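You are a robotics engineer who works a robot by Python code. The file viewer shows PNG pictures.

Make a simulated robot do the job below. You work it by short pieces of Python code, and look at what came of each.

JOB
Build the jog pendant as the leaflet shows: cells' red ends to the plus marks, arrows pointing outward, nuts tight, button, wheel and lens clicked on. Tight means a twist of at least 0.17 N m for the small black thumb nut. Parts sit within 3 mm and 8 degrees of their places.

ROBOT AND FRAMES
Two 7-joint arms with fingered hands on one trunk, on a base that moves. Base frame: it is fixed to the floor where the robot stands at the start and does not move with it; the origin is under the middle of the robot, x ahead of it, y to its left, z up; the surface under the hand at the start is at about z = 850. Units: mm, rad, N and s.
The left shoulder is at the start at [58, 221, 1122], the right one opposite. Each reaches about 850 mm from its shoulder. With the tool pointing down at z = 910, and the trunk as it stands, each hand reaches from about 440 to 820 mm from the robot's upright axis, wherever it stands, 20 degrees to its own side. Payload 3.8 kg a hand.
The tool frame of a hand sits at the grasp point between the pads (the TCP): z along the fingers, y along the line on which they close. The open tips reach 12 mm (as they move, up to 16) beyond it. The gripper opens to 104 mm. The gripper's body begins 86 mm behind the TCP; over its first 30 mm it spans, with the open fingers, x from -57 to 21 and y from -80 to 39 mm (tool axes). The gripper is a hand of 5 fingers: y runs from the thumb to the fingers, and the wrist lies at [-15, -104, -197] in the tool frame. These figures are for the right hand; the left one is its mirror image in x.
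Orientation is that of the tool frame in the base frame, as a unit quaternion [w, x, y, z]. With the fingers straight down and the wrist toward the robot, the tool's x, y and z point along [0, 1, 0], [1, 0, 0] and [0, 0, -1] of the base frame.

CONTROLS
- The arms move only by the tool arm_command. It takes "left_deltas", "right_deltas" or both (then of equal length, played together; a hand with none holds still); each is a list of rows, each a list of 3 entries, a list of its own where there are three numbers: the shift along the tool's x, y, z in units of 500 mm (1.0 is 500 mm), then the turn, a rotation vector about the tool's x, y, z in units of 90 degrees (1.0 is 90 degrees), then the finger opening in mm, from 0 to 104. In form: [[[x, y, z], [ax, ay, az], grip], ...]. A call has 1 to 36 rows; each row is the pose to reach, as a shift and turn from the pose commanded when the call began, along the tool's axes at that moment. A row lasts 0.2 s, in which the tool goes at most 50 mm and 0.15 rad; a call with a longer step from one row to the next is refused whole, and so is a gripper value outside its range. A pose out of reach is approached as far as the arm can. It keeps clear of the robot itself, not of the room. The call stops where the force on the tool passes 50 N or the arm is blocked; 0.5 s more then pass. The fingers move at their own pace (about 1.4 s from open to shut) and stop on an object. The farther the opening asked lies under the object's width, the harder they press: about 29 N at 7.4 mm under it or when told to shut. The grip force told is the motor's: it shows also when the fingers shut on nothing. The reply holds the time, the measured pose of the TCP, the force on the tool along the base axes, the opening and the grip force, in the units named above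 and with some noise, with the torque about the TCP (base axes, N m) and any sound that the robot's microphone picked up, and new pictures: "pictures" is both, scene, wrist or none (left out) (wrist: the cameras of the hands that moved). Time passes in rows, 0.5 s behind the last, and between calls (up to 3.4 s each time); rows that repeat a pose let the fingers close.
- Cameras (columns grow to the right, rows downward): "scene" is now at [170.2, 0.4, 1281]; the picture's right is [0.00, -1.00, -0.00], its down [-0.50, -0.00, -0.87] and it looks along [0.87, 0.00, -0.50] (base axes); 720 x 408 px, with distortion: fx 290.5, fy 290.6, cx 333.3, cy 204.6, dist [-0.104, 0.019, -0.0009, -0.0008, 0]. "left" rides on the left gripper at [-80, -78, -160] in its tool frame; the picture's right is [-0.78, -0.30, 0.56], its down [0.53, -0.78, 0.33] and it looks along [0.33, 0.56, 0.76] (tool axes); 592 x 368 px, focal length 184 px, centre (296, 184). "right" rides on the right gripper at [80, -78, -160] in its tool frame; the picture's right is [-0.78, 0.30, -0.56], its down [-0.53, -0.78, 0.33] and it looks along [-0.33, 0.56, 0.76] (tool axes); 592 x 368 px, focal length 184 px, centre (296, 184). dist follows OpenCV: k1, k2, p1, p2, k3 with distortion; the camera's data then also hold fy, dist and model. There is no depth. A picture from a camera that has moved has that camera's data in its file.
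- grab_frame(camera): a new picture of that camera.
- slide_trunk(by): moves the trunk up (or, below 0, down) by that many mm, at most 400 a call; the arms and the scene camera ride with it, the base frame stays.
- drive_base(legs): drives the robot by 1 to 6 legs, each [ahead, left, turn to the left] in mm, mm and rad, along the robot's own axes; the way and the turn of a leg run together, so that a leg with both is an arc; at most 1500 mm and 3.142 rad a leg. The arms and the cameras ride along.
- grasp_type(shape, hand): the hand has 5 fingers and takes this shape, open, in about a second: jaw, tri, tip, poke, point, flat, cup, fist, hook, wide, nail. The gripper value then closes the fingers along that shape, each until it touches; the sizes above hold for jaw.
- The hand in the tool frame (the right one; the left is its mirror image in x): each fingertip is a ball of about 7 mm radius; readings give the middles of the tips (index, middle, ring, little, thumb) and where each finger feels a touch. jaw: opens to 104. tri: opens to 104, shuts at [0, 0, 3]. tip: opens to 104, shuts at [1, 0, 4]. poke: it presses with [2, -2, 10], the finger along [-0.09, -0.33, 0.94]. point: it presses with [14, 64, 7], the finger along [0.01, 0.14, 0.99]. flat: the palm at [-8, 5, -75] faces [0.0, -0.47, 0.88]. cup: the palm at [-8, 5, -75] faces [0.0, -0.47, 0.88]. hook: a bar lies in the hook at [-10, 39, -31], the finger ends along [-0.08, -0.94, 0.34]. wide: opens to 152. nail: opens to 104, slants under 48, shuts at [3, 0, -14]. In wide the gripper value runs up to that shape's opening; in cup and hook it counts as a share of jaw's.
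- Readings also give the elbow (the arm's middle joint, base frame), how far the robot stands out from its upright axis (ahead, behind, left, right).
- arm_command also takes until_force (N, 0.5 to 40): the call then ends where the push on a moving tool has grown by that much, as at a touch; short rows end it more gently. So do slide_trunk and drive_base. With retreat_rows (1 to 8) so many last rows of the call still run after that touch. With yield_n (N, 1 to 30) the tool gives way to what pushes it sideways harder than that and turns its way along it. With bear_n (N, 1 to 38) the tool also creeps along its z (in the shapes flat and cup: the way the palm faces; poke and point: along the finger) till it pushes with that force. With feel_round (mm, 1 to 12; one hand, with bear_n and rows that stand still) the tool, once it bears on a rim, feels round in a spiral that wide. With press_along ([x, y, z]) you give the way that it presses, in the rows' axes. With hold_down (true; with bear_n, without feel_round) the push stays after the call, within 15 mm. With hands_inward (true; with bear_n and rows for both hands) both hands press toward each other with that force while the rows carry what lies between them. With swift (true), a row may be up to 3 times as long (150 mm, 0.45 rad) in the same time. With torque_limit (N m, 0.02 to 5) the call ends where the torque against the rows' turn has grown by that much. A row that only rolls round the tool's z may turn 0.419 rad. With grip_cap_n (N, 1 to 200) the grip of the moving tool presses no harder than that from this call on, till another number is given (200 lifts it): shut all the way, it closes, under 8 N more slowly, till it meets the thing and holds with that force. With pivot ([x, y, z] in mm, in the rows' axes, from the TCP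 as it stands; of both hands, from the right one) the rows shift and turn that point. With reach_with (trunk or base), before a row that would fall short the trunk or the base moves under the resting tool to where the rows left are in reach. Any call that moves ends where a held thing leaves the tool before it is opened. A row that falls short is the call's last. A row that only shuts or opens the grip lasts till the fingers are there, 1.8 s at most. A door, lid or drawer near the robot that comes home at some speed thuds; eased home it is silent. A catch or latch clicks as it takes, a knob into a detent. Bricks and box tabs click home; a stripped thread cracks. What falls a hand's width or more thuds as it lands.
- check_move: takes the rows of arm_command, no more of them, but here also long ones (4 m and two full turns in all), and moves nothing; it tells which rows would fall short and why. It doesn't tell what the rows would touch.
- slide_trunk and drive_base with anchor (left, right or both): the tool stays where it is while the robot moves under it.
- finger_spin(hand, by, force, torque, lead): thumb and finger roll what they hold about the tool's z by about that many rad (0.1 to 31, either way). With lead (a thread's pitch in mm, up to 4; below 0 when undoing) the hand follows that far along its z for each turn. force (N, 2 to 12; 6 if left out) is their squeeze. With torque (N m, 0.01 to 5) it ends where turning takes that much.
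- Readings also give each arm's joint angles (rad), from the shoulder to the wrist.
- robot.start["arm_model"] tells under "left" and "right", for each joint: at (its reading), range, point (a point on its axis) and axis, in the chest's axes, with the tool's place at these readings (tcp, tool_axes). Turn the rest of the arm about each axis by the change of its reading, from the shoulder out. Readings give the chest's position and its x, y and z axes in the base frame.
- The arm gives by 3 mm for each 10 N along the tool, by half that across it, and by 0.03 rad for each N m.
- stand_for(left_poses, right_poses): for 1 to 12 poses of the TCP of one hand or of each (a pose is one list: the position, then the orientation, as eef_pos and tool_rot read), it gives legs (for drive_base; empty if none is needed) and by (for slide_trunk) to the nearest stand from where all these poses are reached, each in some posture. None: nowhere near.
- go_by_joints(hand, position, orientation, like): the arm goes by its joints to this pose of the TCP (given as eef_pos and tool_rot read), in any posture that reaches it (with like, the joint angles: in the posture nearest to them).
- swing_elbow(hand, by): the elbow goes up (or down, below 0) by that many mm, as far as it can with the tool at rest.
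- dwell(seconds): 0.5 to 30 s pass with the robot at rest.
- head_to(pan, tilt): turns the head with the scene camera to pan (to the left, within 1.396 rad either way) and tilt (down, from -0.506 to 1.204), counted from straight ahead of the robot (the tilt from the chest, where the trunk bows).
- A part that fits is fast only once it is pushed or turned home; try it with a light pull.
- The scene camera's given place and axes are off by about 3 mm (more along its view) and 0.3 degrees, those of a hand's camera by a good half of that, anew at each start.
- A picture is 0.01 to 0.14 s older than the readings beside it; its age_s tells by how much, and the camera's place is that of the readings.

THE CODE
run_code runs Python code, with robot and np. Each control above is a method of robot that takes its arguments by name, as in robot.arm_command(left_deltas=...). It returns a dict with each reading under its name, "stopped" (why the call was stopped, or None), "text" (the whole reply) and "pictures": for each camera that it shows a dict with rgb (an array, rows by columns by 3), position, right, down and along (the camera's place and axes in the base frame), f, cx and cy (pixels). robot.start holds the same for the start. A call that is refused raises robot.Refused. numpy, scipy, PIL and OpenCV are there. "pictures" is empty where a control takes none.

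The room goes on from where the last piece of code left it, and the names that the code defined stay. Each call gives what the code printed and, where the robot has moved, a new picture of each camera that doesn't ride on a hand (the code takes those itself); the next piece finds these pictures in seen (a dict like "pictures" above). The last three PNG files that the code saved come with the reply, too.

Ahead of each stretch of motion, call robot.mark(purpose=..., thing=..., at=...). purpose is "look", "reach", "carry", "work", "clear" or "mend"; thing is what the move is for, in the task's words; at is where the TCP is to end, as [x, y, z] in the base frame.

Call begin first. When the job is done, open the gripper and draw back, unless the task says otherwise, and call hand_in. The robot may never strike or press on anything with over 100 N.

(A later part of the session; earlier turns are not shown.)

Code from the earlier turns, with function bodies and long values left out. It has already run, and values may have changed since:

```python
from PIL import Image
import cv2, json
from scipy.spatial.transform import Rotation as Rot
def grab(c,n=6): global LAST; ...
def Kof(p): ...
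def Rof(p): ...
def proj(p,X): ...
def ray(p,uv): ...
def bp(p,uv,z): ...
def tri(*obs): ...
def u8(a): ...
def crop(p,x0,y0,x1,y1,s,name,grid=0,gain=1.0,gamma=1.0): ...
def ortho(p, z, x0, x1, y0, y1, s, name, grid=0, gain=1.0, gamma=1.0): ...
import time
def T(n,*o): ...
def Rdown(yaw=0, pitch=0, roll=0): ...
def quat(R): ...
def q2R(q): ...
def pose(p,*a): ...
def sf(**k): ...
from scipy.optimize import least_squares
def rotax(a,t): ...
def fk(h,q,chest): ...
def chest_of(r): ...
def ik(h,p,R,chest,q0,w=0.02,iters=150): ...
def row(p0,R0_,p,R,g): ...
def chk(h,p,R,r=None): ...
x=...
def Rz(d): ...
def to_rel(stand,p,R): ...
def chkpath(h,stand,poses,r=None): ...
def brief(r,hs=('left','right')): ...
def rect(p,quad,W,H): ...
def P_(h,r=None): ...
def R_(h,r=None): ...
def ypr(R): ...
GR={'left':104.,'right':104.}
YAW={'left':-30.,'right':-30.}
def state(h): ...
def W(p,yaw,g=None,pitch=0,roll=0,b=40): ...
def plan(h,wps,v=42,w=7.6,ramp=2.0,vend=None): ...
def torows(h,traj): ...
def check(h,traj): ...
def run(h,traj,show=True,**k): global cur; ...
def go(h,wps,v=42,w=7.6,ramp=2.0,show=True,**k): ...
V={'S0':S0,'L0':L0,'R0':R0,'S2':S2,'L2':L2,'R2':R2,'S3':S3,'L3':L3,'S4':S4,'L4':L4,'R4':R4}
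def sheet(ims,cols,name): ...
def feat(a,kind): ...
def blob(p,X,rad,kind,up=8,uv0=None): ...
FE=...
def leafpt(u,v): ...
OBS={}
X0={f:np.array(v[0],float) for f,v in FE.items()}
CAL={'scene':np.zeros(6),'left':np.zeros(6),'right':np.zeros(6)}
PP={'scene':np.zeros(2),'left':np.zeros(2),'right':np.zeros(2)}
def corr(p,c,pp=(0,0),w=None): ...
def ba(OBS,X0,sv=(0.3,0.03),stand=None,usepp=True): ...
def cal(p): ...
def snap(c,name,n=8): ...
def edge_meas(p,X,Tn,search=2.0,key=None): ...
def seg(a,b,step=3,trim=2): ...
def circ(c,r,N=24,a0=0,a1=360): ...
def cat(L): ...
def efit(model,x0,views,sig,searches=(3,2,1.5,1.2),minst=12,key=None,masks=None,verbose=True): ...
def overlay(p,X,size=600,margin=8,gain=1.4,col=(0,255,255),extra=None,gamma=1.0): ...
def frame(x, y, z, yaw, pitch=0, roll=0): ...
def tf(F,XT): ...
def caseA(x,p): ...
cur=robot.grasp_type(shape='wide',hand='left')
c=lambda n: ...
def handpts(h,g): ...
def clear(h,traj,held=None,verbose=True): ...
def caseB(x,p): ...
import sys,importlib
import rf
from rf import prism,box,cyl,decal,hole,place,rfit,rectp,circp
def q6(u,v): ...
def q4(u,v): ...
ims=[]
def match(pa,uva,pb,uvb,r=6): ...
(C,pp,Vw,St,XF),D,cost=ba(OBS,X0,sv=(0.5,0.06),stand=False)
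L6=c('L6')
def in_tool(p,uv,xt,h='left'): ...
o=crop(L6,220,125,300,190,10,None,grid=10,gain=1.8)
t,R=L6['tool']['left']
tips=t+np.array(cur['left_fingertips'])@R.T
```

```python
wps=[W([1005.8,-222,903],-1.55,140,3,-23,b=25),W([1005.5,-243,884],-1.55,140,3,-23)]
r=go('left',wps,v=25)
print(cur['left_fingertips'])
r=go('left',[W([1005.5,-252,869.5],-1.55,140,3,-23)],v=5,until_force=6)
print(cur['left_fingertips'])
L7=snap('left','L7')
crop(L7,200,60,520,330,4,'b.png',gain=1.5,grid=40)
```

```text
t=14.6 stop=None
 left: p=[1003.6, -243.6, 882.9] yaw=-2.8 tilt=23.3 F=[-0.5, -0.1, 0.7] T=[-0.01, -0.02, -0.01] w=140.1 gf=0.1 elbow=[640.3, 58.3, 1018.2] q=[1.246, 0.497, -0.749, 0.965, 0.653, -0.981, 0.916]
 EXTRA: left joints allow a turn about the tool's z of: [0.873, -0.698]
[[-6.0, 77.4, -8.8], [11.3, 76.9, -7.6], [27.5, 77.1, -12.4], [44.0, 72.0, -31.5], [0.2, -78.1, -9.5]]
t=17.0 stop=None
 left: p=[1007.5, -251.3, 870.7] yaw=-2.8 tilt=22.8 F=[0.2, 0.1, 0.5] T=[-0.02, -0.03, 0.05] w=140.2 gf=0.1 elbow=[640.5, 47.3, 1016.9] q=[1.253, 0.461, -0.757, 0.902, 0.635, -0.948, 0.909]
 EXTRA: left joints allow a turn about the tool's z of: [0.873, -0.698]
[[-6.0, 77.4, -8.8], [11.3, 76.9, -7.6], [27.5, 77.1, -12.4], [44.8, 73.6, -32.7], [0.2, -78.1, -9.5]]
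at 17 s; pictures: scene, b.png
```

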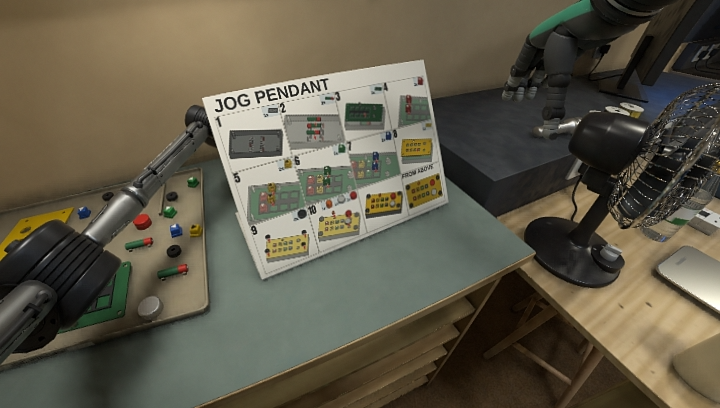

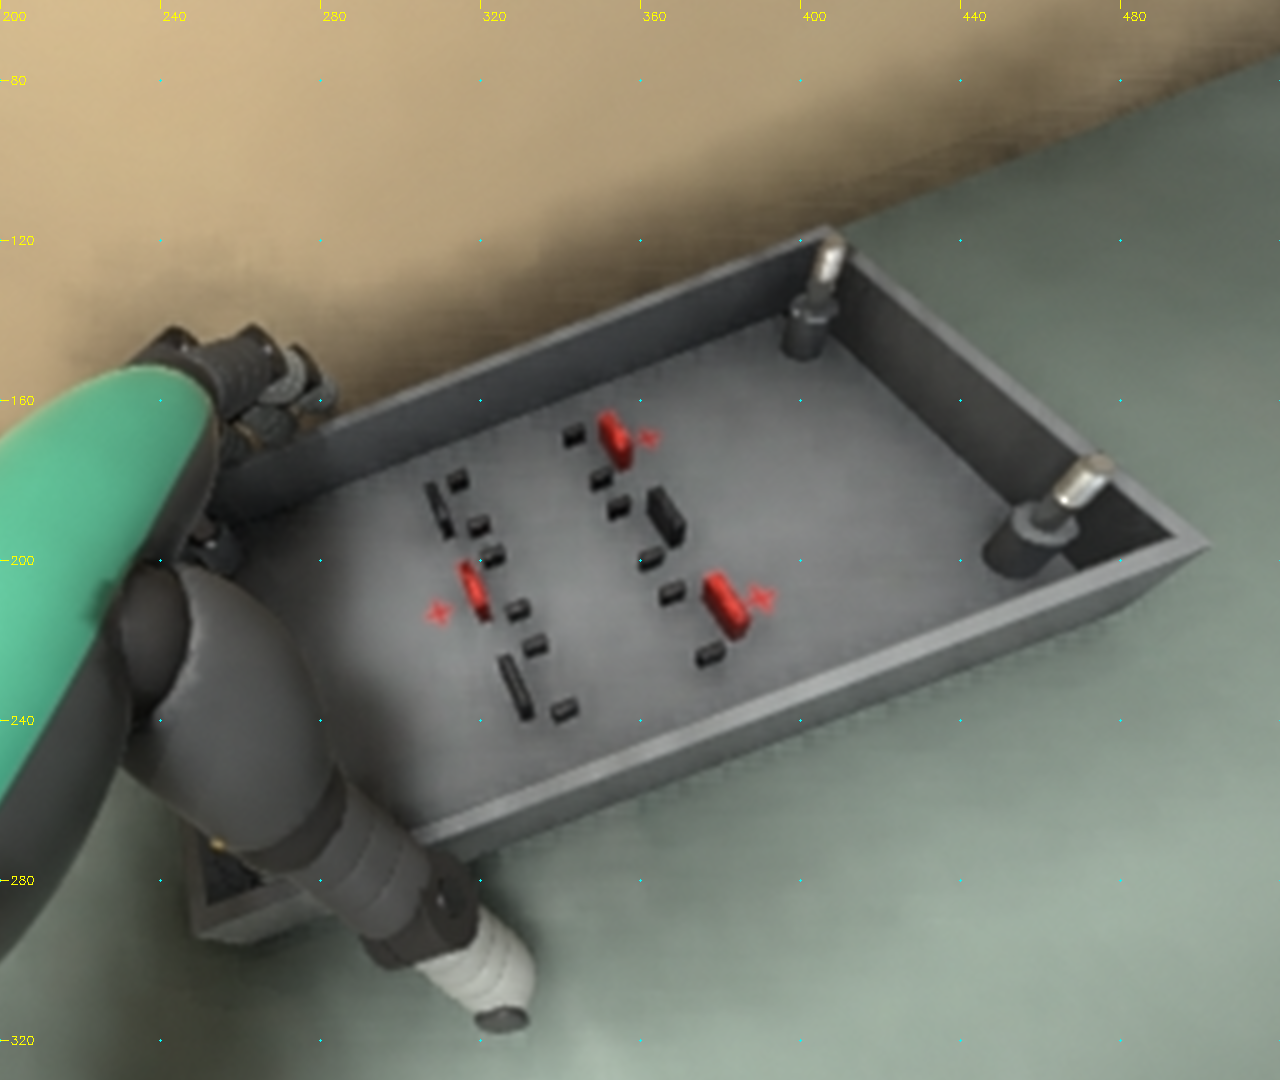

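```python
def mkmask(p,thr=None):
    return None
GC=dict(L=220,W=120,H=30,t=3,fl=4,su=95,sv=47,sv2=35,bh=22,br=6.5,sh=44,sr=3,cu=0,cv=0,cp=27.5,eu=27,ew=12,et=3,eh=14,gu=18.5,gv=9,gl=4,gw=3,gh=10)
def case_faces(g,inner=True):
    L,Wd,H,t,fl=g['L'],g['W'],g['H'],g['t'],g['fl']; a,b=L/2,Wd/2
    F=box(0,0,L-2*t,Wd-2*t,0,fl,'case','floor')+box(0,-b+t/2,L,t,0,H,'case','wn')+box(0,b-t/2,L,t,0,H,'case','wf')+box(-a+t/2,0,t,Wd-2*t,0,H,'case','wl')+box(a-t/2,0,t,Wd-2*t,0,H,'case','wr')
    for k,(u,v) in enumerate(studs(g)):
        F+=cyl(u,v,g['br'],fl,g['bh'],'case','boss%d'%k,16,grp=4)+cyl(u,v,g['sr'],g['bh'],g['H'],'stud','sl%d'%k,12,grp=4)+cyl(u,v,g['sr'],g['H'],g['sh'],'stud','st%d'%k,12,grp=2)
    if inner:
      for j in (-1,0,1):
        v=g['cv']+j*g['cp']
        for s in (-1,1):
            red=(s==1)==(j!=0)
            F+=box(g['cu']+s*g['eu'],v,g['et'],g['ew'],fl,g['eh'],'red' if red else 'blk','e%d%d'%(j,s))
            for q in (-1,1): F+=box(g['cu']+s*g['gu'],v+q*g['gv'],g['gl'],g['gw'],fl,g['gh'],'blk','g')
    return F
def studs(g): return [(-g['su'],-g['sv']),(-g['su'],g['sv']),(g['su'],g['sv2']),(g['su'],-g['sv'])] if g.get('flip',1) else [(-g['su'],-g['sv']),(-g['su'],g['sv']),(g['su'],g['sv']),(g['su'],-g['sv2'])]
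def polymask(*polys):
    m=np.zeros((368,592),np.uint8)
    for P in polys: cv2.fillPoly(m,[np.int32(P)],1)
    return m>0
M7=polymask([(200,130),(275,138),(288,160),(262,180),(266,205),(284,232),(292,255),(322,275),(338,300),(335,325),(300,310),(240,275),(200,280)])
Fc=frame(1010,-301,854.5,-1.55)
def loc(X,F): return F[1].T@(np.array(X)-F[0])
for k in ('g1','g3','plus','redL'): print(k,loc(XF[k],Fc))
for n,a,b in [('sNL',(298,745),(968,500)),('sFL',(123,372),(797,468)),('sFR',(925,82),(1035,118)),('sNR',(1262,350),(1233,90)),('redFR',(640,315),(990,298)),('redNR',(805,507),(1111,298))]:
    print(n,loc(tri((c('L6'),q6(*a)),(c('L4'),q4(*b)))[0],Fc))
```

```text
g1 [-20.52 -38.4    9.36]
g3 [ 17.05 -20.62  10.04]
plus [-40.63  -0.08   7.1 ]
redL [-30.27  -1.28  15.82]
sNL [-96.65 -45.09  44.16]
sFL [-96.04  48.13  41.58]
sFR [93.46 39.5  43.21]
sNR [ 94.19 -42.06  41.7 ]
redFR [24.09 26.35 15.55]
redNR [ 24.4  -30.56  15.31]
at 17 s; pictures: none, as the robot has not moved
```

```python
def studs(g): return [(g['s0u'],g['s0v']),(g['s1u'],g['s1v']),(g['s2u'],g['s2v']),(g['s3u'],g['s3v'])]
GC.update(s0u=-96,s0v=-46,s1u=-96,s1v=47,s2u=94,s2v=41,s3u=94,s3v=-43,cu=-2.5,cv=-1,cp=28,fl=6,eh=16,gh=11,sh=43,bh=24)
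def dfit(faces,g0,sig,views,perview=0.0,steps=None,**kw):
    keys=list(sig); nv=len(views) if perview else 0; idx={p['name']:i for i,p in enumerate(views)}
    x0=np.r_[[g0[k] for k in keys],np.zeros(3*nv)]; sg=np.r_[[sig[k] for k in keys],[perview]*(3*nv)]
    stp=np.r_[[(steps or {}).get(k,0.25) for k in keys],[0.25]*(3*nv)]
    def G(x): g=dict(g0); g.update(zip(keys,map(float,x))); return g
    def model(x,p):
        F=faces(G(x),p)
        if nv: i=len(keys)+3*idx[p['name']]; F=place(F,(x[i:i+3],np.eye(3)))
        return F
    foc=kw.pop('focus',None); vb=kw.pop('verbose',True)
    x,Vs=rfit(model,x0,sg,views,step=stp,verbose=False,focus=None if foc is None else (lambda x,p:foc(G(x),p)),**kw); g=G(x)
    if vb: print({k:round(g[k],2) for k in keys},x[len(keys):].round(2),'res',[round(float(v.sc),1) for v in Vs])
    dfit.last=(model,x,Vs); return g
def showfit(name,size=450,cols=3,gain=1.4,synth=False):
    model,x,Vs=dfit.last; sheet([v.show(model(x,v.p),size,gain,synth) for v in Vs],cols,name)
def FR(g): return frame(g['x'],g['y'],g['z'],g['yaw'],g.get('pit',0),g.get('rol',0))
def case_world(g,p): return place(case_faces(g),FR(g))
GC.update(x=1010,y=-301,z=854.5,yaw=-1.55)
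t0=time.time()
vs=[c('L4'),c('L6'),c('L7')]
sig=dict(x=3,y=3,z=3,yaw=1,L=3,W=3,H=2,t=1,fl=2)
GC=dfit(case_world,GC,sig,vs,perview=1.0,masks={'L7':M7},steps=dict(yaw=0.15),extras=(1.2,0.6,0,0),ss=4)
print(time.time()-t0)
showfit('a.png',700,2,1.6)
```

```text
{'x': 1010.23, 'y': -301.11, 'z': 854.23, 'yaw': -1.68, 'L': 220.2, 'W': 120.15, 'H': 30.35, 't': 3.9, 'fl': 4.36} [ 0.76  0.54  0.77 -1.    0.18  0.21  0.26 -0.73 -1.01] res [10.3, 9.3, 10.8]
61.03763175010681
at 17 s; pictures: a.png
```

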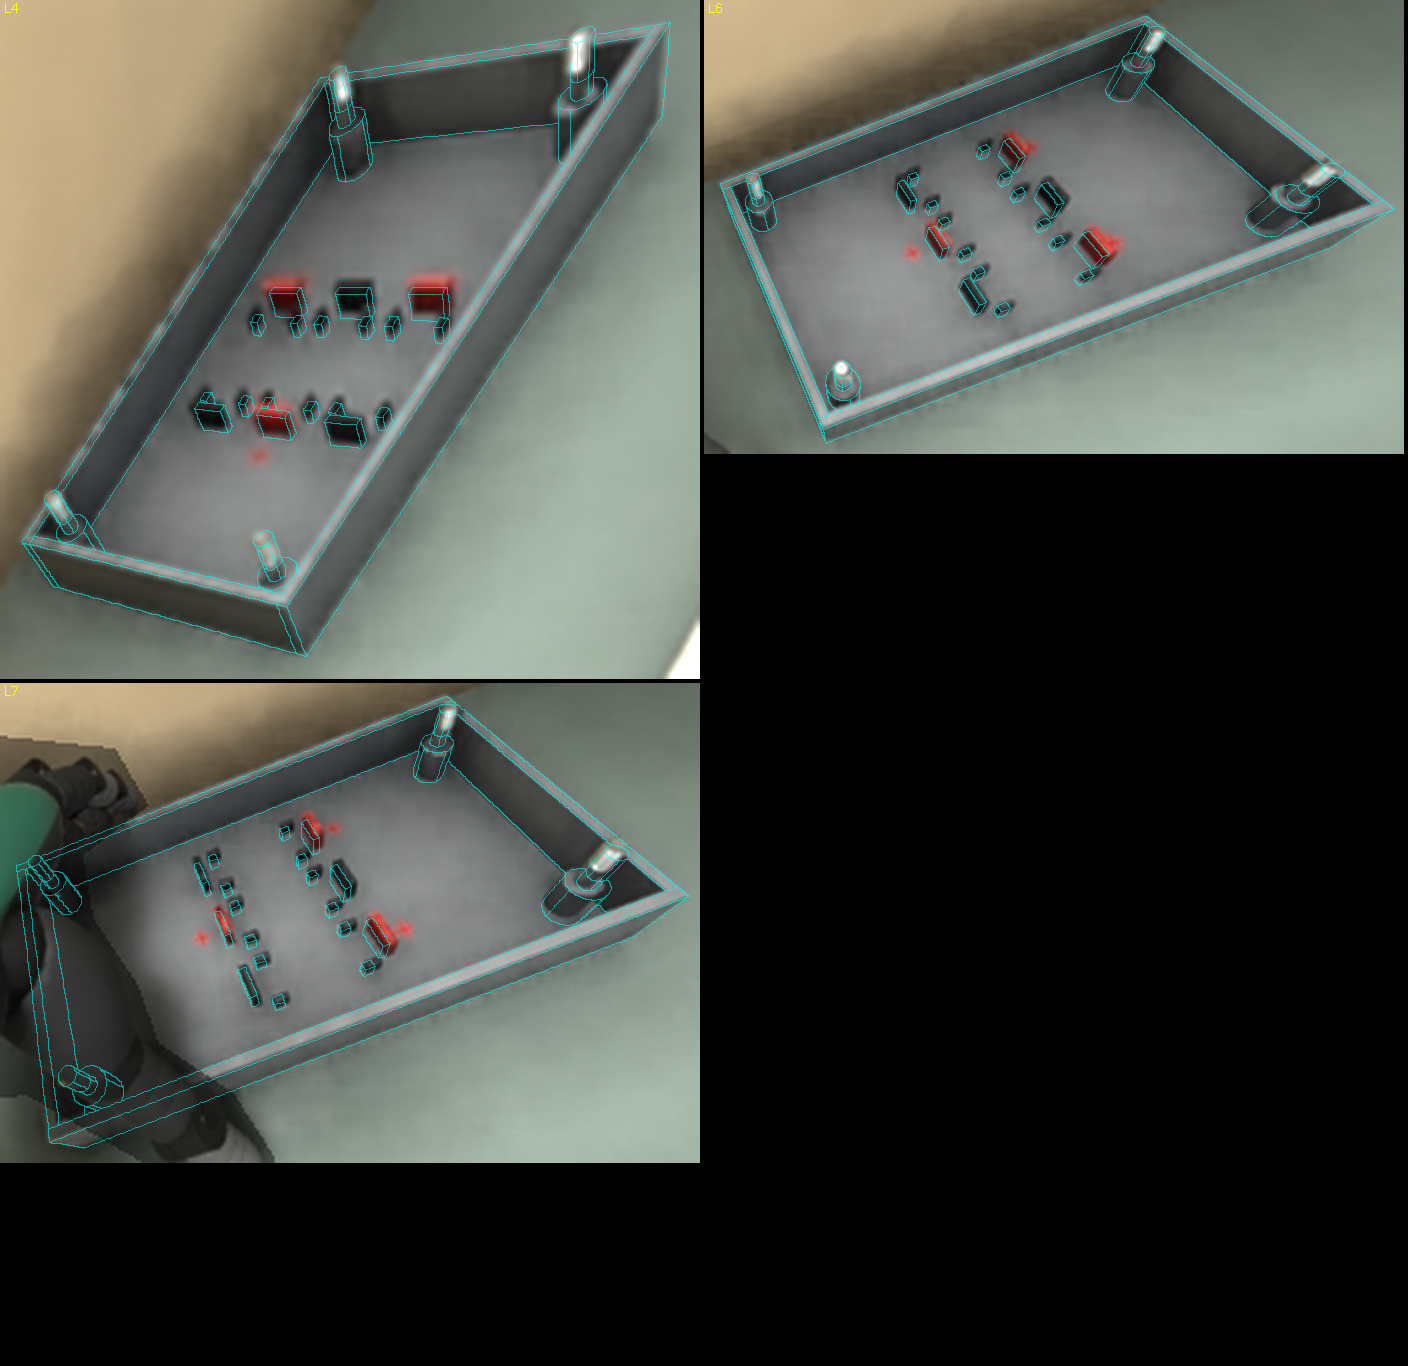

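```python
import os; print(os.cpu_count(), len(os.sched_getaffinity(0)))
src=open('/workdir/runs/start0/rf.py').read()
src=src.replace("def rfit(model,x0,sig,views,step=None,masks=None,extras=(1.5,0.8,0,0,0),focus=None,verbose=True,**kw):","def rfit(model,x0,sig,views,step=None,masks=None,extras=(1.5,0.8,0,0,0),focus=None,verbose=True,skip=None,**kw):")
src=src.replace("                d=np.zeros(len(x)); d[i]=step[i]\n","                if skip and skip(i,v.p): continue\n                d=np.zeros(len(x)); d[i]=step[i]\n")
src=src.replace("""    for v,m,g,e in F:
        uv,c=pj(p,v)
        if c[:,2].min()<5: continue
        a_=c[1]-c[0]; b_=c[len(c)//2 if len(c)>4 else 2]-c[0]
        n=np.array([a_[1]*b_[2]-a_[2]*b_[1],a_[2]*b_[0]-a_[0]*b_[2],a_[0]*b_[1]-a_[1]*b_[0]]); d=n@c[0]
        if d>=-1e-9: continue
""","""    ln=np.array([len(f[0]) for f in F]); o=np.r_[0,np.cumsum(ln)]; UV,Cc=pj(p,np.vstack([f[0] for f in F])); s0=o[:-1]
    Nn=np.cross(Cc[s0+1]-Cc[s0],Cc[s0+np.where(ln>4,ln//2,2)]-Cc[s0]); Dd=(Nn*Cc[s0]).sum(1)
    lo_=np.minimum.reduceat(UV,s0); hi_=np.maximum.reduceat(UV,s0)
    for k in np.flatnonzero((Dd<-1e-9)&(np.minimum.reduceat(Cc[:,2],s0)>5)&(hi_[:,0]>x0-1)&(lo_[:,0]<x1)&(hi_[:,1]>y0-1)&(lo_[:,1]<y1)):
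        v,m,g,e=F[k]; uv=UV[o[k]:o[k+1]]; n=Nn[k]; d=Dd[k]
""")
src=src.replace("qb=np.roll(q,-1,0)","qb=np.concatenate([q[1:],q[:1]])")
src=src.replace("Zs[M]=iz[M]; I[i0:i1,j0:j1][M]=gid[(m,g)]","np.copyto(Zs,iz,where=M); np.copyto(I[i0:i1,j0:j1],gid[(m,g)],where=M)")
src=src.replace("cv2.resize(s.col[I],","cv2.resize(np.take(s.col,I,axis=0),")
open('/workdir/runs/start0/rf.py','w').write(src); importlib.reload(rf)
from rf import prism,box,cyl,decal,hole,place,rfit,rectp,circp
def dfit(faces,g0,sig,views,perview=0.0,steps=None,**kw):
    keys=list(sig); nv=len(views) if perview else 0; idx={p['name']:i for i,p in enumerate(views)}; nk=len(keys)
    x0=np.r_[[g0[k] for k in keys],np.zeros(3*nv)]; sg=np.r_[[sig[k] for k in keys],[perview]*(3*nv)]
    stp=np.r_[[(steps or {}).get(k,0.25) for k in keys],[0.25]*(3*nv)]
    def G(x): g=dict(g0); g.update(zip(keys,map(float,x))); return g
    def model(x,p):
        F=faces(G(x),p)
        if nv: i=nk+3*idx[p['name']]; F=place(F,(x[i:i+3],np.eye(3)))
        return F
    foc=kw.pop('focus',None); vb=kw.pop('verbose',True); t0=time.time()
    x,Vs=rfit(model,x0,sg,views,step=stp,verbose=False,focus=None if foc is None else (lambda x,p:foc(G(x),p)),skip=lambda i,p:i>=nk and (i-nk)//3!=idx[p['name']],**kw); g=G(x)
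    if vb: print({k:round(g[k],2) for k in keys},x[nk:].round(2),'res',[round(float(v.sc),1) for v in Vs],f'{time.time()-t0:.0f}s')
    dfit.last=(model,x,Vs); dfit.off={p['name']:x[nk+3*i:nk+3*i+3] for i,p in enumerate(views)} if nv else {}
    return g
def shifted(p,off): q=dict(p); q['position']=p['position']-off; return q
vs2=[shifted(p,o) for p,o in zip(vs,dfit_off:=np.array([[0.76,0.54,0.77],[-1,0.18,0.21],[0.26,-0.73,-1.01]]))]
GC.update(t=4,fl=4,cu=-1,cv=0)
sig=dict(cu=3,cv=3,cp=2,eu=2,ew=2,et=1,eh=3,gu=2,gv=2,gl=2,gw=1,gh=3)
GC=dfit(case_world,GC,sig,vs2,masks={'L7':M7},extras=(1.0,0.5,0,0,0,0),focus=lambda g,p:place(box(0,0,64,76,4,18,'a','a'),FR(g)))
showfit('a.png',480,3,1.6)
```

```text
Traceback (most recent call last):
  File "code31", line 38
SyntaxError: assignment expression cannot be used in a comprehension iterable expression
at 17 s; pictures: none, as the robot has not moved
```

```python
sig=dict(s0u=2,s0v=2,s1u=2,s1v=2,s2u=2,s2v=2,s3u=2,s3v=2,bh=3,br=1,sh=3,sr=1)
GC=dfit(lambda g,p:place(case_faces(g,False),FR(g)),GC,sig,vs2,masks={'L7':M7},extras=(0.8,0,0,0,0),ss=4)
showfit('a.png',700,3,1.6)
```

```text
Traceback (most recent call last):
  File "code32", line 3, in <module>
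    GC=dfit(lambda g,p:place(case_faces(g,False),FR(g)),GC,sig,vs2,masks={'L7':M7},extras=(0.8,0,0,0,0),ss=4)
                                                               ^^^
NameError: name 'vs2' is not defined
at 17 s; pictures: none, as the robot has not moved
```

```python
import os; print(os.cpu_count(), len(os.sched_getaffinity(0)))
src=open('/workdir/runs/start0/rf.py').read()
src=src.replace("def rfit(model,x0,sig,views,step=None,masks=None,extras=(1.5,0.8,0,0,0),focus=None,verbose=True,**kw):","def rfit(model,x0,sig,views,step=None,masks=None,extras=(1.5,0.8,0,0,0),focus=None,verbose=True,skip=None,**kw):")
src=src.replace("                d=np.zeros(len(x)); d[i]=step[i]\n","                if skip and skip(i,v.p): continue\n                d=np.zeros(len(x)); d[i]=step[i]\n")
src=src.replace("""    for v,m,g,e in F:
        uv,c=pj(p,v)
        if c[:,2].min()<5: continue
        a_=c[1]-c[0]; b_=c[len(c)//2 if len(c)>4 else 2]-c[0]
        n=np.array([a_[1]*b_[2]-a_[2]*b_[1],a_[2]*b_[0]-a_[0]*b_[2],a_[0]*b_[1]-a_[1]*b_[0]]); d=n@c[0]
        if d>=-1e-9: continue
""","""    ln=np.array([len(f[0]) for f in F]); o=np.r_[0,np.cumsum(ln)]; UV,Cc=pj(p,np.vstack([f[0] for f in F])); s0=o[:-1]
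    Nn=np.cross(Cc[s0+1]-Cc[s0],Cc[s0+np.where(ln>4,ln//2,2)]-Cc[s0]); Dd=(Nn*Cc[s0]).sum(1)
    lo_=np.minimum.reduceat(UV,s0); hi_=np.maximum.reduceat(UV,s0)
    for k in np.flatnonzero((Dd<-1e-9)&(np.minimum.reduceat(Cc[:,2],s0)>5)&(hi_[:,0]>x0-1)&(lo_[:,0]<x1)&(hi_[:,1]>y0-1)&(lo_[:,1]<y1)):
        v,m,g,e=F[k]; uv=UV[o[k]:o[k+1]]; n=Nn[k]; d=Dd[k]
""")
src=src.replace("qb=np.roll(q,-1,0)","qb=np.concatenate([q[1:],q[:1]])")
src=src.replace("Zs[M]=iz[M]; I[i0:i1,j0:j1][M]=gid[(m,g)]","np.copyto(Zs,iz,where=M); np.copyto(I[i0:i1,j0:j1],gid[(m,g)],where=M)")
src=src.replace("cv2.resize(s.col[I],","cv2.resize(np.take(s.col,I,axis=0),")
open('/workdir/runs/start0/rf.py','w').write(src); importlib.reload(rf)
from rf import prism,box,cyl,decal,hole,place,rfit,rectp,circp
def dfit(faces,g0,sig,views,perview=0.0,steps=None,**kw):
    keys=list(sig); nv=len(views) if perview else 0; idx={p['name']:i for i,p in enumerate(views)}; nk=len(keys)
    x0=np.r_[[g0[k] for k in keys],np.zeros(3*nv)]; sg=np.r_[[sig[k] for k in keys],[perview]*(3*nv)]
    stp=np.r_[[(steps or {}).get(k,0.25) for k in keys],[0.25]*(3*nv)]
    def G(x): g=dict(g0); g.update(zip(keys,map(float,x))); return g
    def model(x,p):
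        F=faces(G(x),p)
        if nv: i=nk+3*idx[p['name']]; F=place(F,(x[i:i+3],np.eye(3)))
        return F
    foc=kw.pop('focus',None); vb=kw.pop('verbose',True); t0=time.time()
    x,Vs=rfit(model,x0,sg,views,step=stp,verbose=False,focus=None if foc is None else (lambda x,p:foc(G(x),p)),skip=lambda i,p:i>=nk and (i-nk)//3!=idx[p['name']],**kw); g=G(x)
    if vb: print({k:round(g[k],2) for k in keys},x[nk:].round(2),'res',[round(float(v.sc),1) for v in Vs],f'{time.time()-t0:.0f}s')
    dfit.last=(model,x,Vs); dfit.off={p['name']:x[nk+3*i:nk+3*i+3] for i,p in enumerate(views)} if nv else {}
    return g
def shifted(p,off): q=dict(p); q['position']=p['position']-off; return q
offs=np.array([[0.76,0.54,0.77],[-1,0.18,0.21],[0.26,-0.73,-1.01]])
vs2=[shifted(p,o) for p,o in zip(vs,offs)]
GC.update(t=4,fl=4,cu=-1,cv=0)
sig=dict(cu=3,cv=3,cp=2,eu=2,ew=2,et=1,eh=3,gu=2,gv=2,gl=2,gw=1,gh=3)
GC=dfit(case_world,GC,sig,vs2,masks={'L7':M7},extras=(1.0,0.5,0,0,0,0),focus=lambda g,p:place(box(0,0,64,76,4,18,'a','a'),FR(g)))
showfit('a.png',480,3,1.6)
sig=dict(s0u=2,s0v=2,s1u=2,s1v=2,s2u=2,s2v=2,s3u=2,s3v=2,bh=3,br=1,sh=3,sr=1)
GC=dfit(lambda g,p:place(case_faces(g,False),FR(g)),GC,sig,vs2,masks={'L7':M7},extras=(0.8,0,0,0,0),ss=4)
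model,x,Vs=dfit.last; sheet([v.show(model(x,v.p),700,1.6) for v in Vs[1:]],2,'b.png')
```

```text
2 2
Traceback (most recent call last):
  File "code33", line 21, in <module>
    open('/workdir/runs/start0/rf.py','w').write(src); importlib.reload(rf)
                                                       ~~~~~~~~~~~~~~~~^^^^
ImportError: module rf not in sys.modules
at 17 s; pictures: none, as the robot has not moved
```

```python
RF={}; exec(open('/workdir/runs/start0/rf.py').read(),RF)
for k_ in ('prism','box','cyl','decal','hole','place','rfit','rectp','circp'): globals()[k_]=RF[k_]
def dfit(faces,g0,sig,views,perview=0.0,steps=None,**kw):
    keys=list(sig); nv=len(views) if perview else 0; idx={p['name']:i for i,p in enumerate(views)}; nk=len(keys)
    x0=np.r_[[g0[k] for k in keys],np.zeros(3*nv)]; sg=np.r_[[sig[k] for k in keys],[perview]*(3*nv)]
    stp=np.r_[[(steps or {}).get(k,0.25) for k in keys],[0.25]*(3*nv)]
    def G(x): g=dict(g0); g.update(zip(keys,map(float,x))); return g
    def model(x,p):
        F=faces(G(x),p)
        if nv: i=nk+3*idx[p['name']]; F=place(F,(x[i:i+3],np.eye(3)))
        return F
    foc=kw.pop('focus',None); vb=kw.pop('verbose',True); t0=time.time()
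    x,Vs=rfit(model,x0,sg,views,step=stp,verbose=False,focus=None if foc is None else (lambda x,p:foc(G(x),p)),skip=lambda i,p:i>=nk and (i-nk)//3!=idx[p['name']],**kw); g=G(x)
    if vb: print({k:round(g[k],2) for k in keys},x[nk:].round(2),'res',[round(float(v.sc),1) for v in Vs],f'{time.time()-t0:.0f}s')
    dfit.last=(model,x,Vs); dfit.off={p['name']:x[nk+3*i:nk+3*i+3] for i,p in enumerate(views)} if nv else {}
    return g
def shifted(p,off): q=dict(p); q['position']=p['position']-off; return q
offs=np.array([[0.76,0.54,0.77],[-1,0.18,0.21],[0.26,-0.73,-1.01]])
vs2=[shifted(p,o) for p,o in zip(vs,offs)]
GC.update(t=4,fl=4,cu=-1,cv=0)
sig=dict(cu=3,cv=3,cp=2,eu=2,ew=2,et=1,eh=3,gu=2,gv=2,gl=2,gw=1,gh=3)
GC=dfit(case_world,GC,sig,vs2,masks={'L7':M7},extras=(1.0,0.5,0,0,0,0),focus=lambda g,p:place(box(0,0,64,76,4,18,'a','a'),FR(g)))
showfit('a.png',480,3,1.6)
sig=dict(s0u=2,s0v=2,s1u=2,s1v=2,s2u=2,s2v=2,s3u=2,s3v=2,bh=3,br=1,sh=3,sr=1)
GC=dfit(lambda g,p:place(case_faces(g,False),FR(g)),GC,sig,vs2,masks={'L7':M7},extras=(0.8,0,0,0,0),ss=4)
model,x,Vs=dfit.last; sheet([v.show(model(x,v.p),700,1.6) for v in Vs[1:]],2,'b.png')
```

```text
{'cu': -0.26, 'cv': 0.36, 'cp': 29.14, 'eu': 27.88, 'ew': 13.61, 'et': 3.43, 'eh': 15.44, 'gu': 19.1, 'gv': 9.04, 'gl': 6.03, 'gw': 2.38, 'gh': 10.96} [] res [8.3, 7.5, 8.2] 16s
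{'s0u': -96.11, 's0v': -45.78, 's1u': -96.19, 's1v': 46.23, 's2u': 95.57, 's2v': 41.74, 's3u': 95.36, 's3v': -42.08, 'bh': 21.16, 'br': 6.22, 'sh': 42.32, 'sr': 2.87} [] res [9.1, 7.8, 8.6] 29s
at 17 s; pictures: a.png, b.png
```

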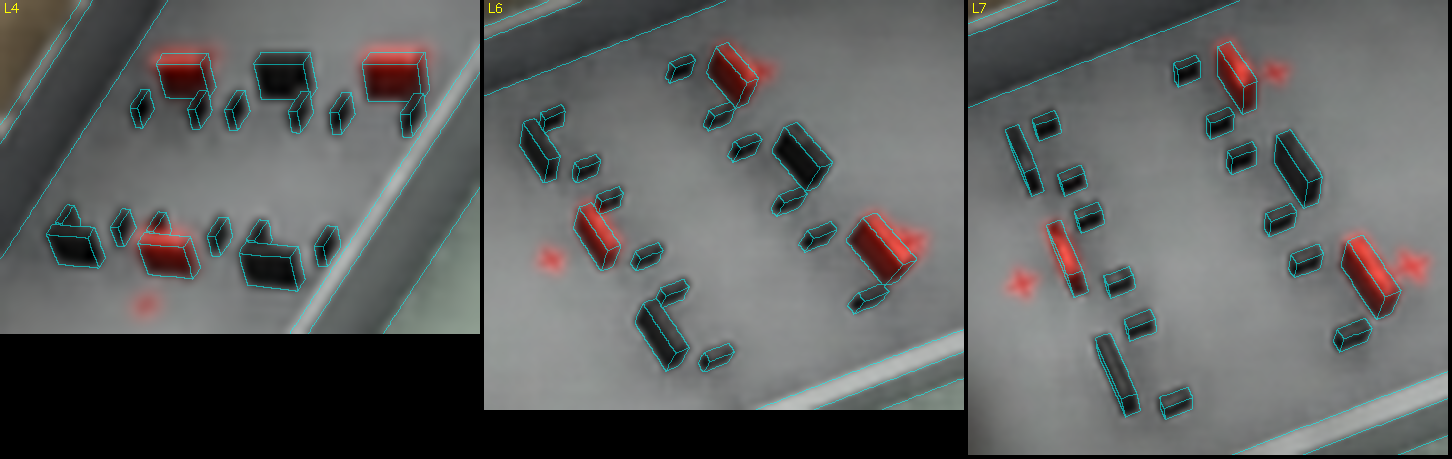

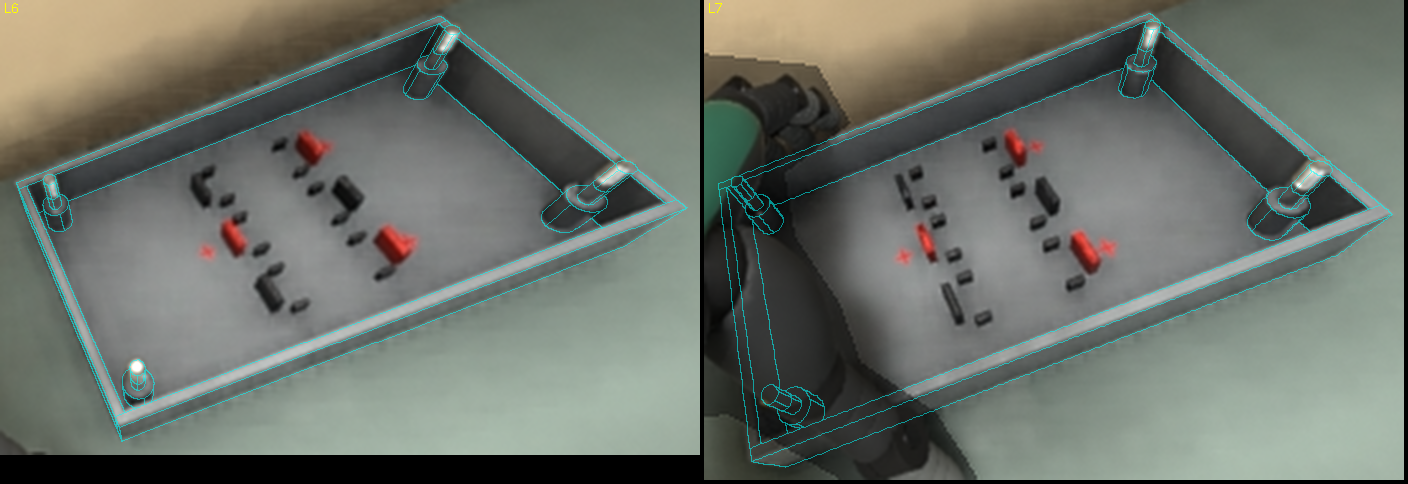

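```python
GC.update(L=220,W=120,H=30,cu=0,cv=0,cp=29,eu=28,ew=13.6,et=3.4,eh=15.5,gu=19,gv=9,gl=6,gw=2.4,gh=11,s0u=-96,s0v=-46,s1u=-96,s1v=46,s2u=96,s2v=42,s3u=96,s3v=-42,bh=21,br=6.2,sh=42.3,sr=2.9)
CMD={'left':[np.array([1006.8,-251.6,870.3]),Rdown(-1.55,3,-23)],'right':[P_('right'),R_('right')]}
def state(h):
    a=ypr(CMD[h][1]); a[0]+=360*np.round((YAW[h]-a[0])/360)
    return np.r_[CMD[h][0],a,GR[h]]
def torows(h,traj):
    return [row(CMD[h][0],CMD[h][1],t[:3],Rdown(*t[3:6]),np.clip(t[6],0,152)) for t in traj]
def fuse(h,p,R,k=0.35):
    CMD[h]=[p+k*(P_(h)-p),Rot.from_rotvec(k*Rot.from_matrix(R_(h)@R.T).as_rotvec()).as_matrix()@R]
def brief(r,hs=('left','right')):
    s=f"t={r['time_s']} stop={r['stopped']}"
    for h in hs:
        a=ypr(q2R(r[h+'_tool_rot']))
        s+=f"\n {h}: p={r[h+'_eef_pos']} ypr={a.round(1).tolist()} F={r[h+'_force']} T={r[h+'_ft_torque']} w={r[h+'_grip_width']} gf={r[h+'_grip_force']} elbow={r[h+'_elbow']}"
    known=set(robot.start.keys())
    ex=[l for l in r['text'].split('\n') if l.split(':')[0] not in known and 'joints allow' not in l]
    if ex: s+='\n EXTRA: '+' | '.join(ex)
    print(s)
def run(h,traj,show=True,k=0.35,**kw):
    global cur
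    n=len(traj); parts=np.array_split(np.arange(n),int(np.ceil(n/36)))
    for idx in parts:
        r=robot.arm_command(**{h+'_deltas':torows(h,traj[idx])},**kw); cur=r; t=traj[idx[-1]]
        GR[h]=float(t[6]); YAW[h]=float(t[3])
        big=np.linalg.norm(P_(h)-t[:3])>4
        fuse(h,t[:3],Rdown(*t[3:6]),1.0 if (r['stopped'] or 'bear_n' in kw or big) else k)
        if r['stopped']: break
    if show: brief(r,(h,))
    return r
def grip(h,g,n=1,**kw):
    s=state(h); s[6]=g; return run(h,np.array([s]*n),k=kw.pop('k',0.15),**kw)
robot.mark(purpose='reach',thing='case',at=[1007,-252,870])
r=grip('left',106); print(cur['left_fingertips'])
L8=snap('left','L8')
g=dfit(case_world,GC,dict(x=8,y=5,z=1,yaw=3),[L8],masks={'L8':M7},steps=dict(yaw=0.15),extras=(3,2,1.2,0.6,0,0),ss=4)
showfit('a.png',1000,1,1.6)
```

```text
t=18.5 stop=stopped in row 1 (left hand): the held thing left the tool; the commanded pose is now the measured one
 left: p=[1011.0, -248.8, 875.1] ypr=[-1.8, 4.2, -22.3] F=[3.0, 1.9, 2.7] T=[0.08, -0.17, -0.11] w=120.0 gf=7.8 elbow=[639.5, 52.2, 1017.6]
 EXTRA: left_mean force: [4.88, 0.73, 2.82] | left_touch: [[-5.7, 60.1, -1.0], [11.2, 58.9, -0.3], -, [44.1, 59.8, -22.7], [-0.3, -60.3, -9.4]] | right_mean force: [-0.1, 0.02, 0.14] | stopped in row 1 (left hand): the held thing left the tool; the commanded pose is now the measured one
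[[-5.8, 64.7, -1.2], [11.1, 65.4, 0.3], [27.3, 67.2, -3.7], [43.5, 63.3, -22.8], [0.2, -66.7, -3.0]]
{'x': 1008.9, 'y': -302.09, 'z': 855.6, 'yaw': -1.17} [] res [9.0] 10s
at 19 s; pictures: scene, a.png
```

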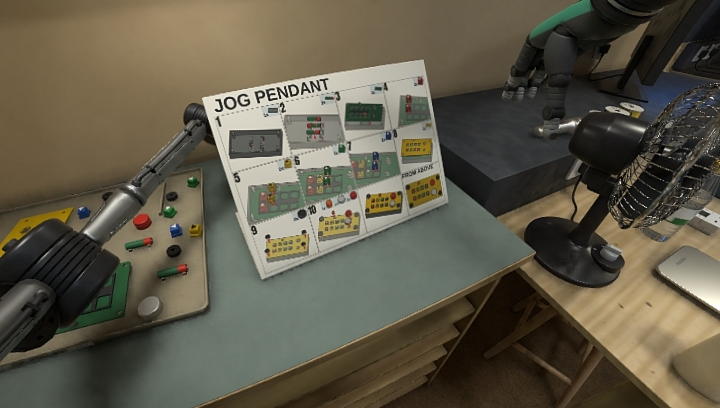

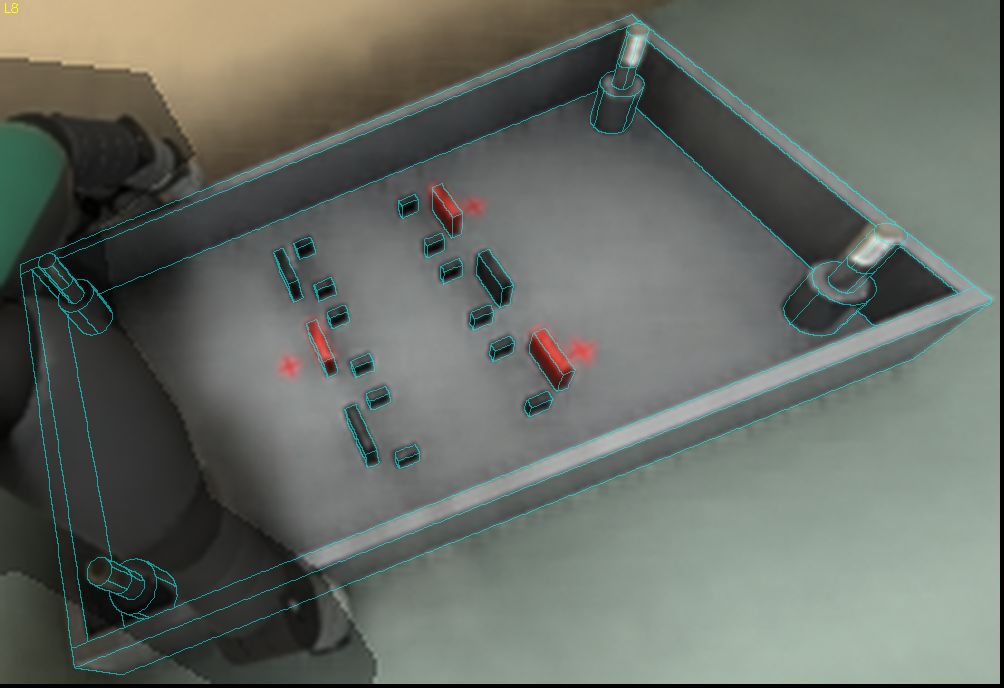

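```python
robot.mark(purpose='mend',thing='grip on the case',at=[1009,-252,870])
r=grip('left',128,k=1.0); print(cur['left_fingertips'])
r=go('left',[W([1009.3,-253,870],-1.4,128,1.0,-22.5)],v=5,k=0.5)
r=grip('left',108); print(cur['left_fingertips'])
```

```text
t=21.1 stop=None
 left: p=[1011.5, -248.7, 875.5] ypr=[-1.8, 3.9, -22.7] F=[1.3, -0.1, -1.0] T=[0.02, 0.01, -0.01] w=128.9 gf=0.0 elbow=[637.7, 47.7, 1020.7]
 EXTRA: left_mean force: [-0.27, 0.32, 0.27] | right_mean force: [0.04, -0.1, -0.13]
[[-5.3, 71.0, -4.5], [12.2, 71.6, -3.6], [28.2, 72.3, -6.9], [43.6, 67.7, -28.1], [-0.3, -72.9, -5.6]]
t=22.3 stop=None
 left: p=[1007.4, -253.7, 871.8] ypr=[-1.5, 1.4, -22.1] F=[2.2, 2.4, 2.7] T=[0.14, -0.17, -0.01] w=128.5 gf=0.1 elbow=[638.7, 36.8, 1022.4]
 EXTRA: left_touch: [-, -, -, [44.8, 63.3, -31.2], -]
t=23.4 stop=None
 left: p=[1007.6, -254.3, 871.0] ypr=[-1.5, 1.6, -22.0] F=[3.1, 1.2, 3.9] T=[0.17, -0.37, -0.05] w=122.8 gf=29.2 elbow=[638.7, 36.8, 1022.4]
 EXTRA: left_mean force: [2.72, 1.61, 3.53] | left_touch: [[-6.4, 62.9, -8.8], [10.4, 62.8, -1.0], [29.2, 62.3, -23.1], [43.5, 61.3, -29.5], [-0.1, -58.1, -13.9]] | right_mean force: [-0.22, -0.19, 0.01]
[[-6.1, 68.9, -2.5], [10.4, 67.0, -1.1], [26.5, 67.7, -4.6], [43.8, 69.1, -27.2], [-0.1, -63.5, -1.8]]
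at 23 s; pictures: scene
```

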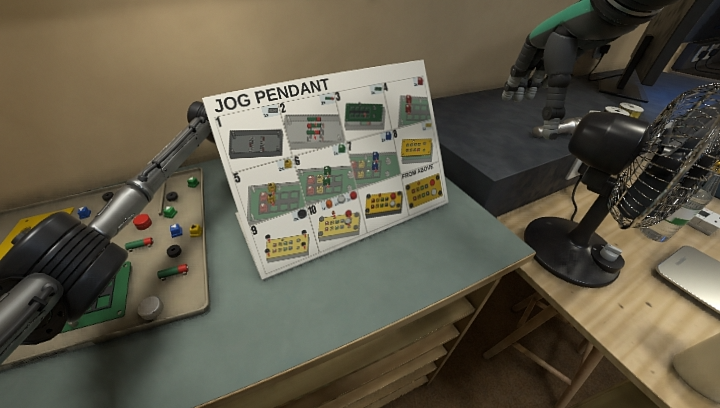

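```python
S4c=c('S4')
ortho(S4c,854.3,470,700,-650,-50,2.2,'a.png',grid=20,gain=1.3)
L9=snap('left','L9')
g=dfit(case_world,g,dict(x=4,y=4,z=1,yaw=3,pit=1,rol=1) if g.update(pit=0,rol=0) is None else 0,[L9],masks={'L9':M7},steps=dict(yaw=0.15,pit=.15,rol=.2),extras=(2,1.2,0.6,0,0),ss=4)
Fg=FR(g); pt,Rt=P_('left'),R_('left')
boxpts=np.array([[u,v,w] for u in np.linspace(-110,110,12) for v in np.linspace(-60,60,7) for w in (0,30) if abs(u)==110 or abs(v)==60])
held=(Fg[0]+boxpts@Fg[1].T-pt)@Rt
print('case centre from tcp',Fg[0]-pt)
pi_,ro_=1.3,-22.3
wA=[W([1003,-245,895],-1.5,None,pi_,ro_)]
wB=[W([985,-170,930],-8,None,pi_,ro_,b=60),W([880,-30,945],-60,None,pi_,ro_,b=70),W([700,-45,940],-88,None,pi_,ro_,b=60),W([595,-120,930],-80,None,pi_,ro_,b=60),W([575,-265,915],-55,None,pi_,ro_,b=60),W([567,-287,890],-1.5,None,pi_,ro_)]
tr=plan('left',wA+wB,v=36); o=clear('left',tr,held); print(np.c_[tr[:,:4],o].round(0)); print(check('left',tr))
```

```text
{'x': 1007.65, 'y': -301.76, 'z': 856.29, 'yaw': -1.09, 'pit': -0.01, 'rol': 0.05} [] res [9.0] 10s
case centre from tcp [  0.05 -47.46 -14.71]
min clear: leaf-hand, leaf-arm, backwall, leftwall, table, [ikerr max], held: leaf, wall, table [ 13.  33.  15. 109.   8.   0.   6.  29.  10.] ikmax 0.1 argmin [17  0  0 17  0 30  5  0  0] n 31 elbow end [566.  75. 908.]
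[[1006. -251.  879.   -1.   58.   33.   15.  347.    8.    0.  103.   29.   10.]
 [1001. -234.  898.   -3.   47.   41.   21.  347.   27.    0.   99.   36.   29.]
 [ 993. -204.  914.   -5.   50.   58.   27.  320.   43.    0.   93.   42.   45.]
 [ 982. -172.  926.  -10.   45.   81.   35.  288.   55.    0.   72.   49.   57.]
 [ 966. -145.  932.  -17.   39.  110.   46.  260.   61.    0.   40.   59.   63.]
 [ 951. -125.  935.  -25.   52.  136.   57.  240.   64.    0.    6.   70.   66.]
 [ 936. -105.  937.  -32.   76.  161.   70.  225.   66.    0.   14.   82.   68.]
 [ 921.  -85.  939.  -40.  104.  185.   84.  213.   68.    0.   21.   95.   70.]
 [ 906.  -65.  941.  -47.  133.  206.  100.  204.   70.    0.   23.  110.   72.]
 [ 886.  -49.  943.  -55.  153.  221.  122.  194.   72.    0.   39.  131.   74.]
 [ 858.  -38.  944.  -62.  143.  226.  151.  181.   72.    0.   20.  161.   74.]
 [ 823.  -35.  943.  -69.  115.  220.  187.  166.   72.    0.   13.  200.   74.]
 [ 788.  -38.  942.  -74.   84.  209.  211.  152.   71.    0.   34.  238.   73.]
 [ 752.  -41.  941.  -80.   56.  198.  235.  139.   70.    0.   48.  277.   72.]
 [ 718.  -48.  940.  -84.   38.  186.  261.  127.   69.    0.   51.  315.   71.]
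 [ 685.  -60.  938.  -85.   34.  175.  290.  117.   67.    0.   42.  349.   69.]
 [ 655.  -78.  936.  -85.   14.  166.  321.  111.   64.    0.   28.  378.   66.]
 [ 627.  -99.  933.  -82.   13.  159.  354.  109.   62.    0.   12.  403.   64.]
 [ 605. -126.  930.  -78.   27.  153.  383.  117.   58.    0.   13.  421.   60.]
 [ 591. -158.  926.  -73.   33.  146.  407.  137.   55.    0.   20.  430.   57.]
 [ 585. -193.  922.  -67.   34.  139.  420.  165.   51.    0.   22.  432.   53.]
 [ 580. -228.  919.  -61.   33.  138.  423.  198.   47.    0.   21.  433.   49.]
 [ 576. -254.  915.  -54.   32.  147.  425.  226.   43.    0.   21.  435.   45.]
 [ 574. -267.  911.  -46.   31.  159.  426.  245.   40.    0.   20.  436.   42.]
 [ 573. -272.  907.  -39.   30.  168.  427.  256.   36.    0.   21.  438.   38.]
 [ 571. -275.  904.  -31.   30.  176.  430.  269.   33.    0.   22.  442.   35.]
 [ 570. -278.  900.  -24.   30.  179.  434.  286.   29.    0.   23.  447.   31.]
 [ 569. -281.  897.  -16.   31.  180.  440.  304.   26.    0.   27.  453.   28.]
 [ 568. -284.  893.   -9.   31.  178.  447.  324.   22.    0.   32.  461.   24.]
 [ 567. -286.  891.   -3.   32.  174.  452.  340.   20.    0.   36.  467.   22.]
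 [ 567. -287.  890.   -2.   33.  173.  454.  345.   19.    0.   37.  468.   21.]]
every row is in reach
at 23 s; pictures: scene, a.png
```

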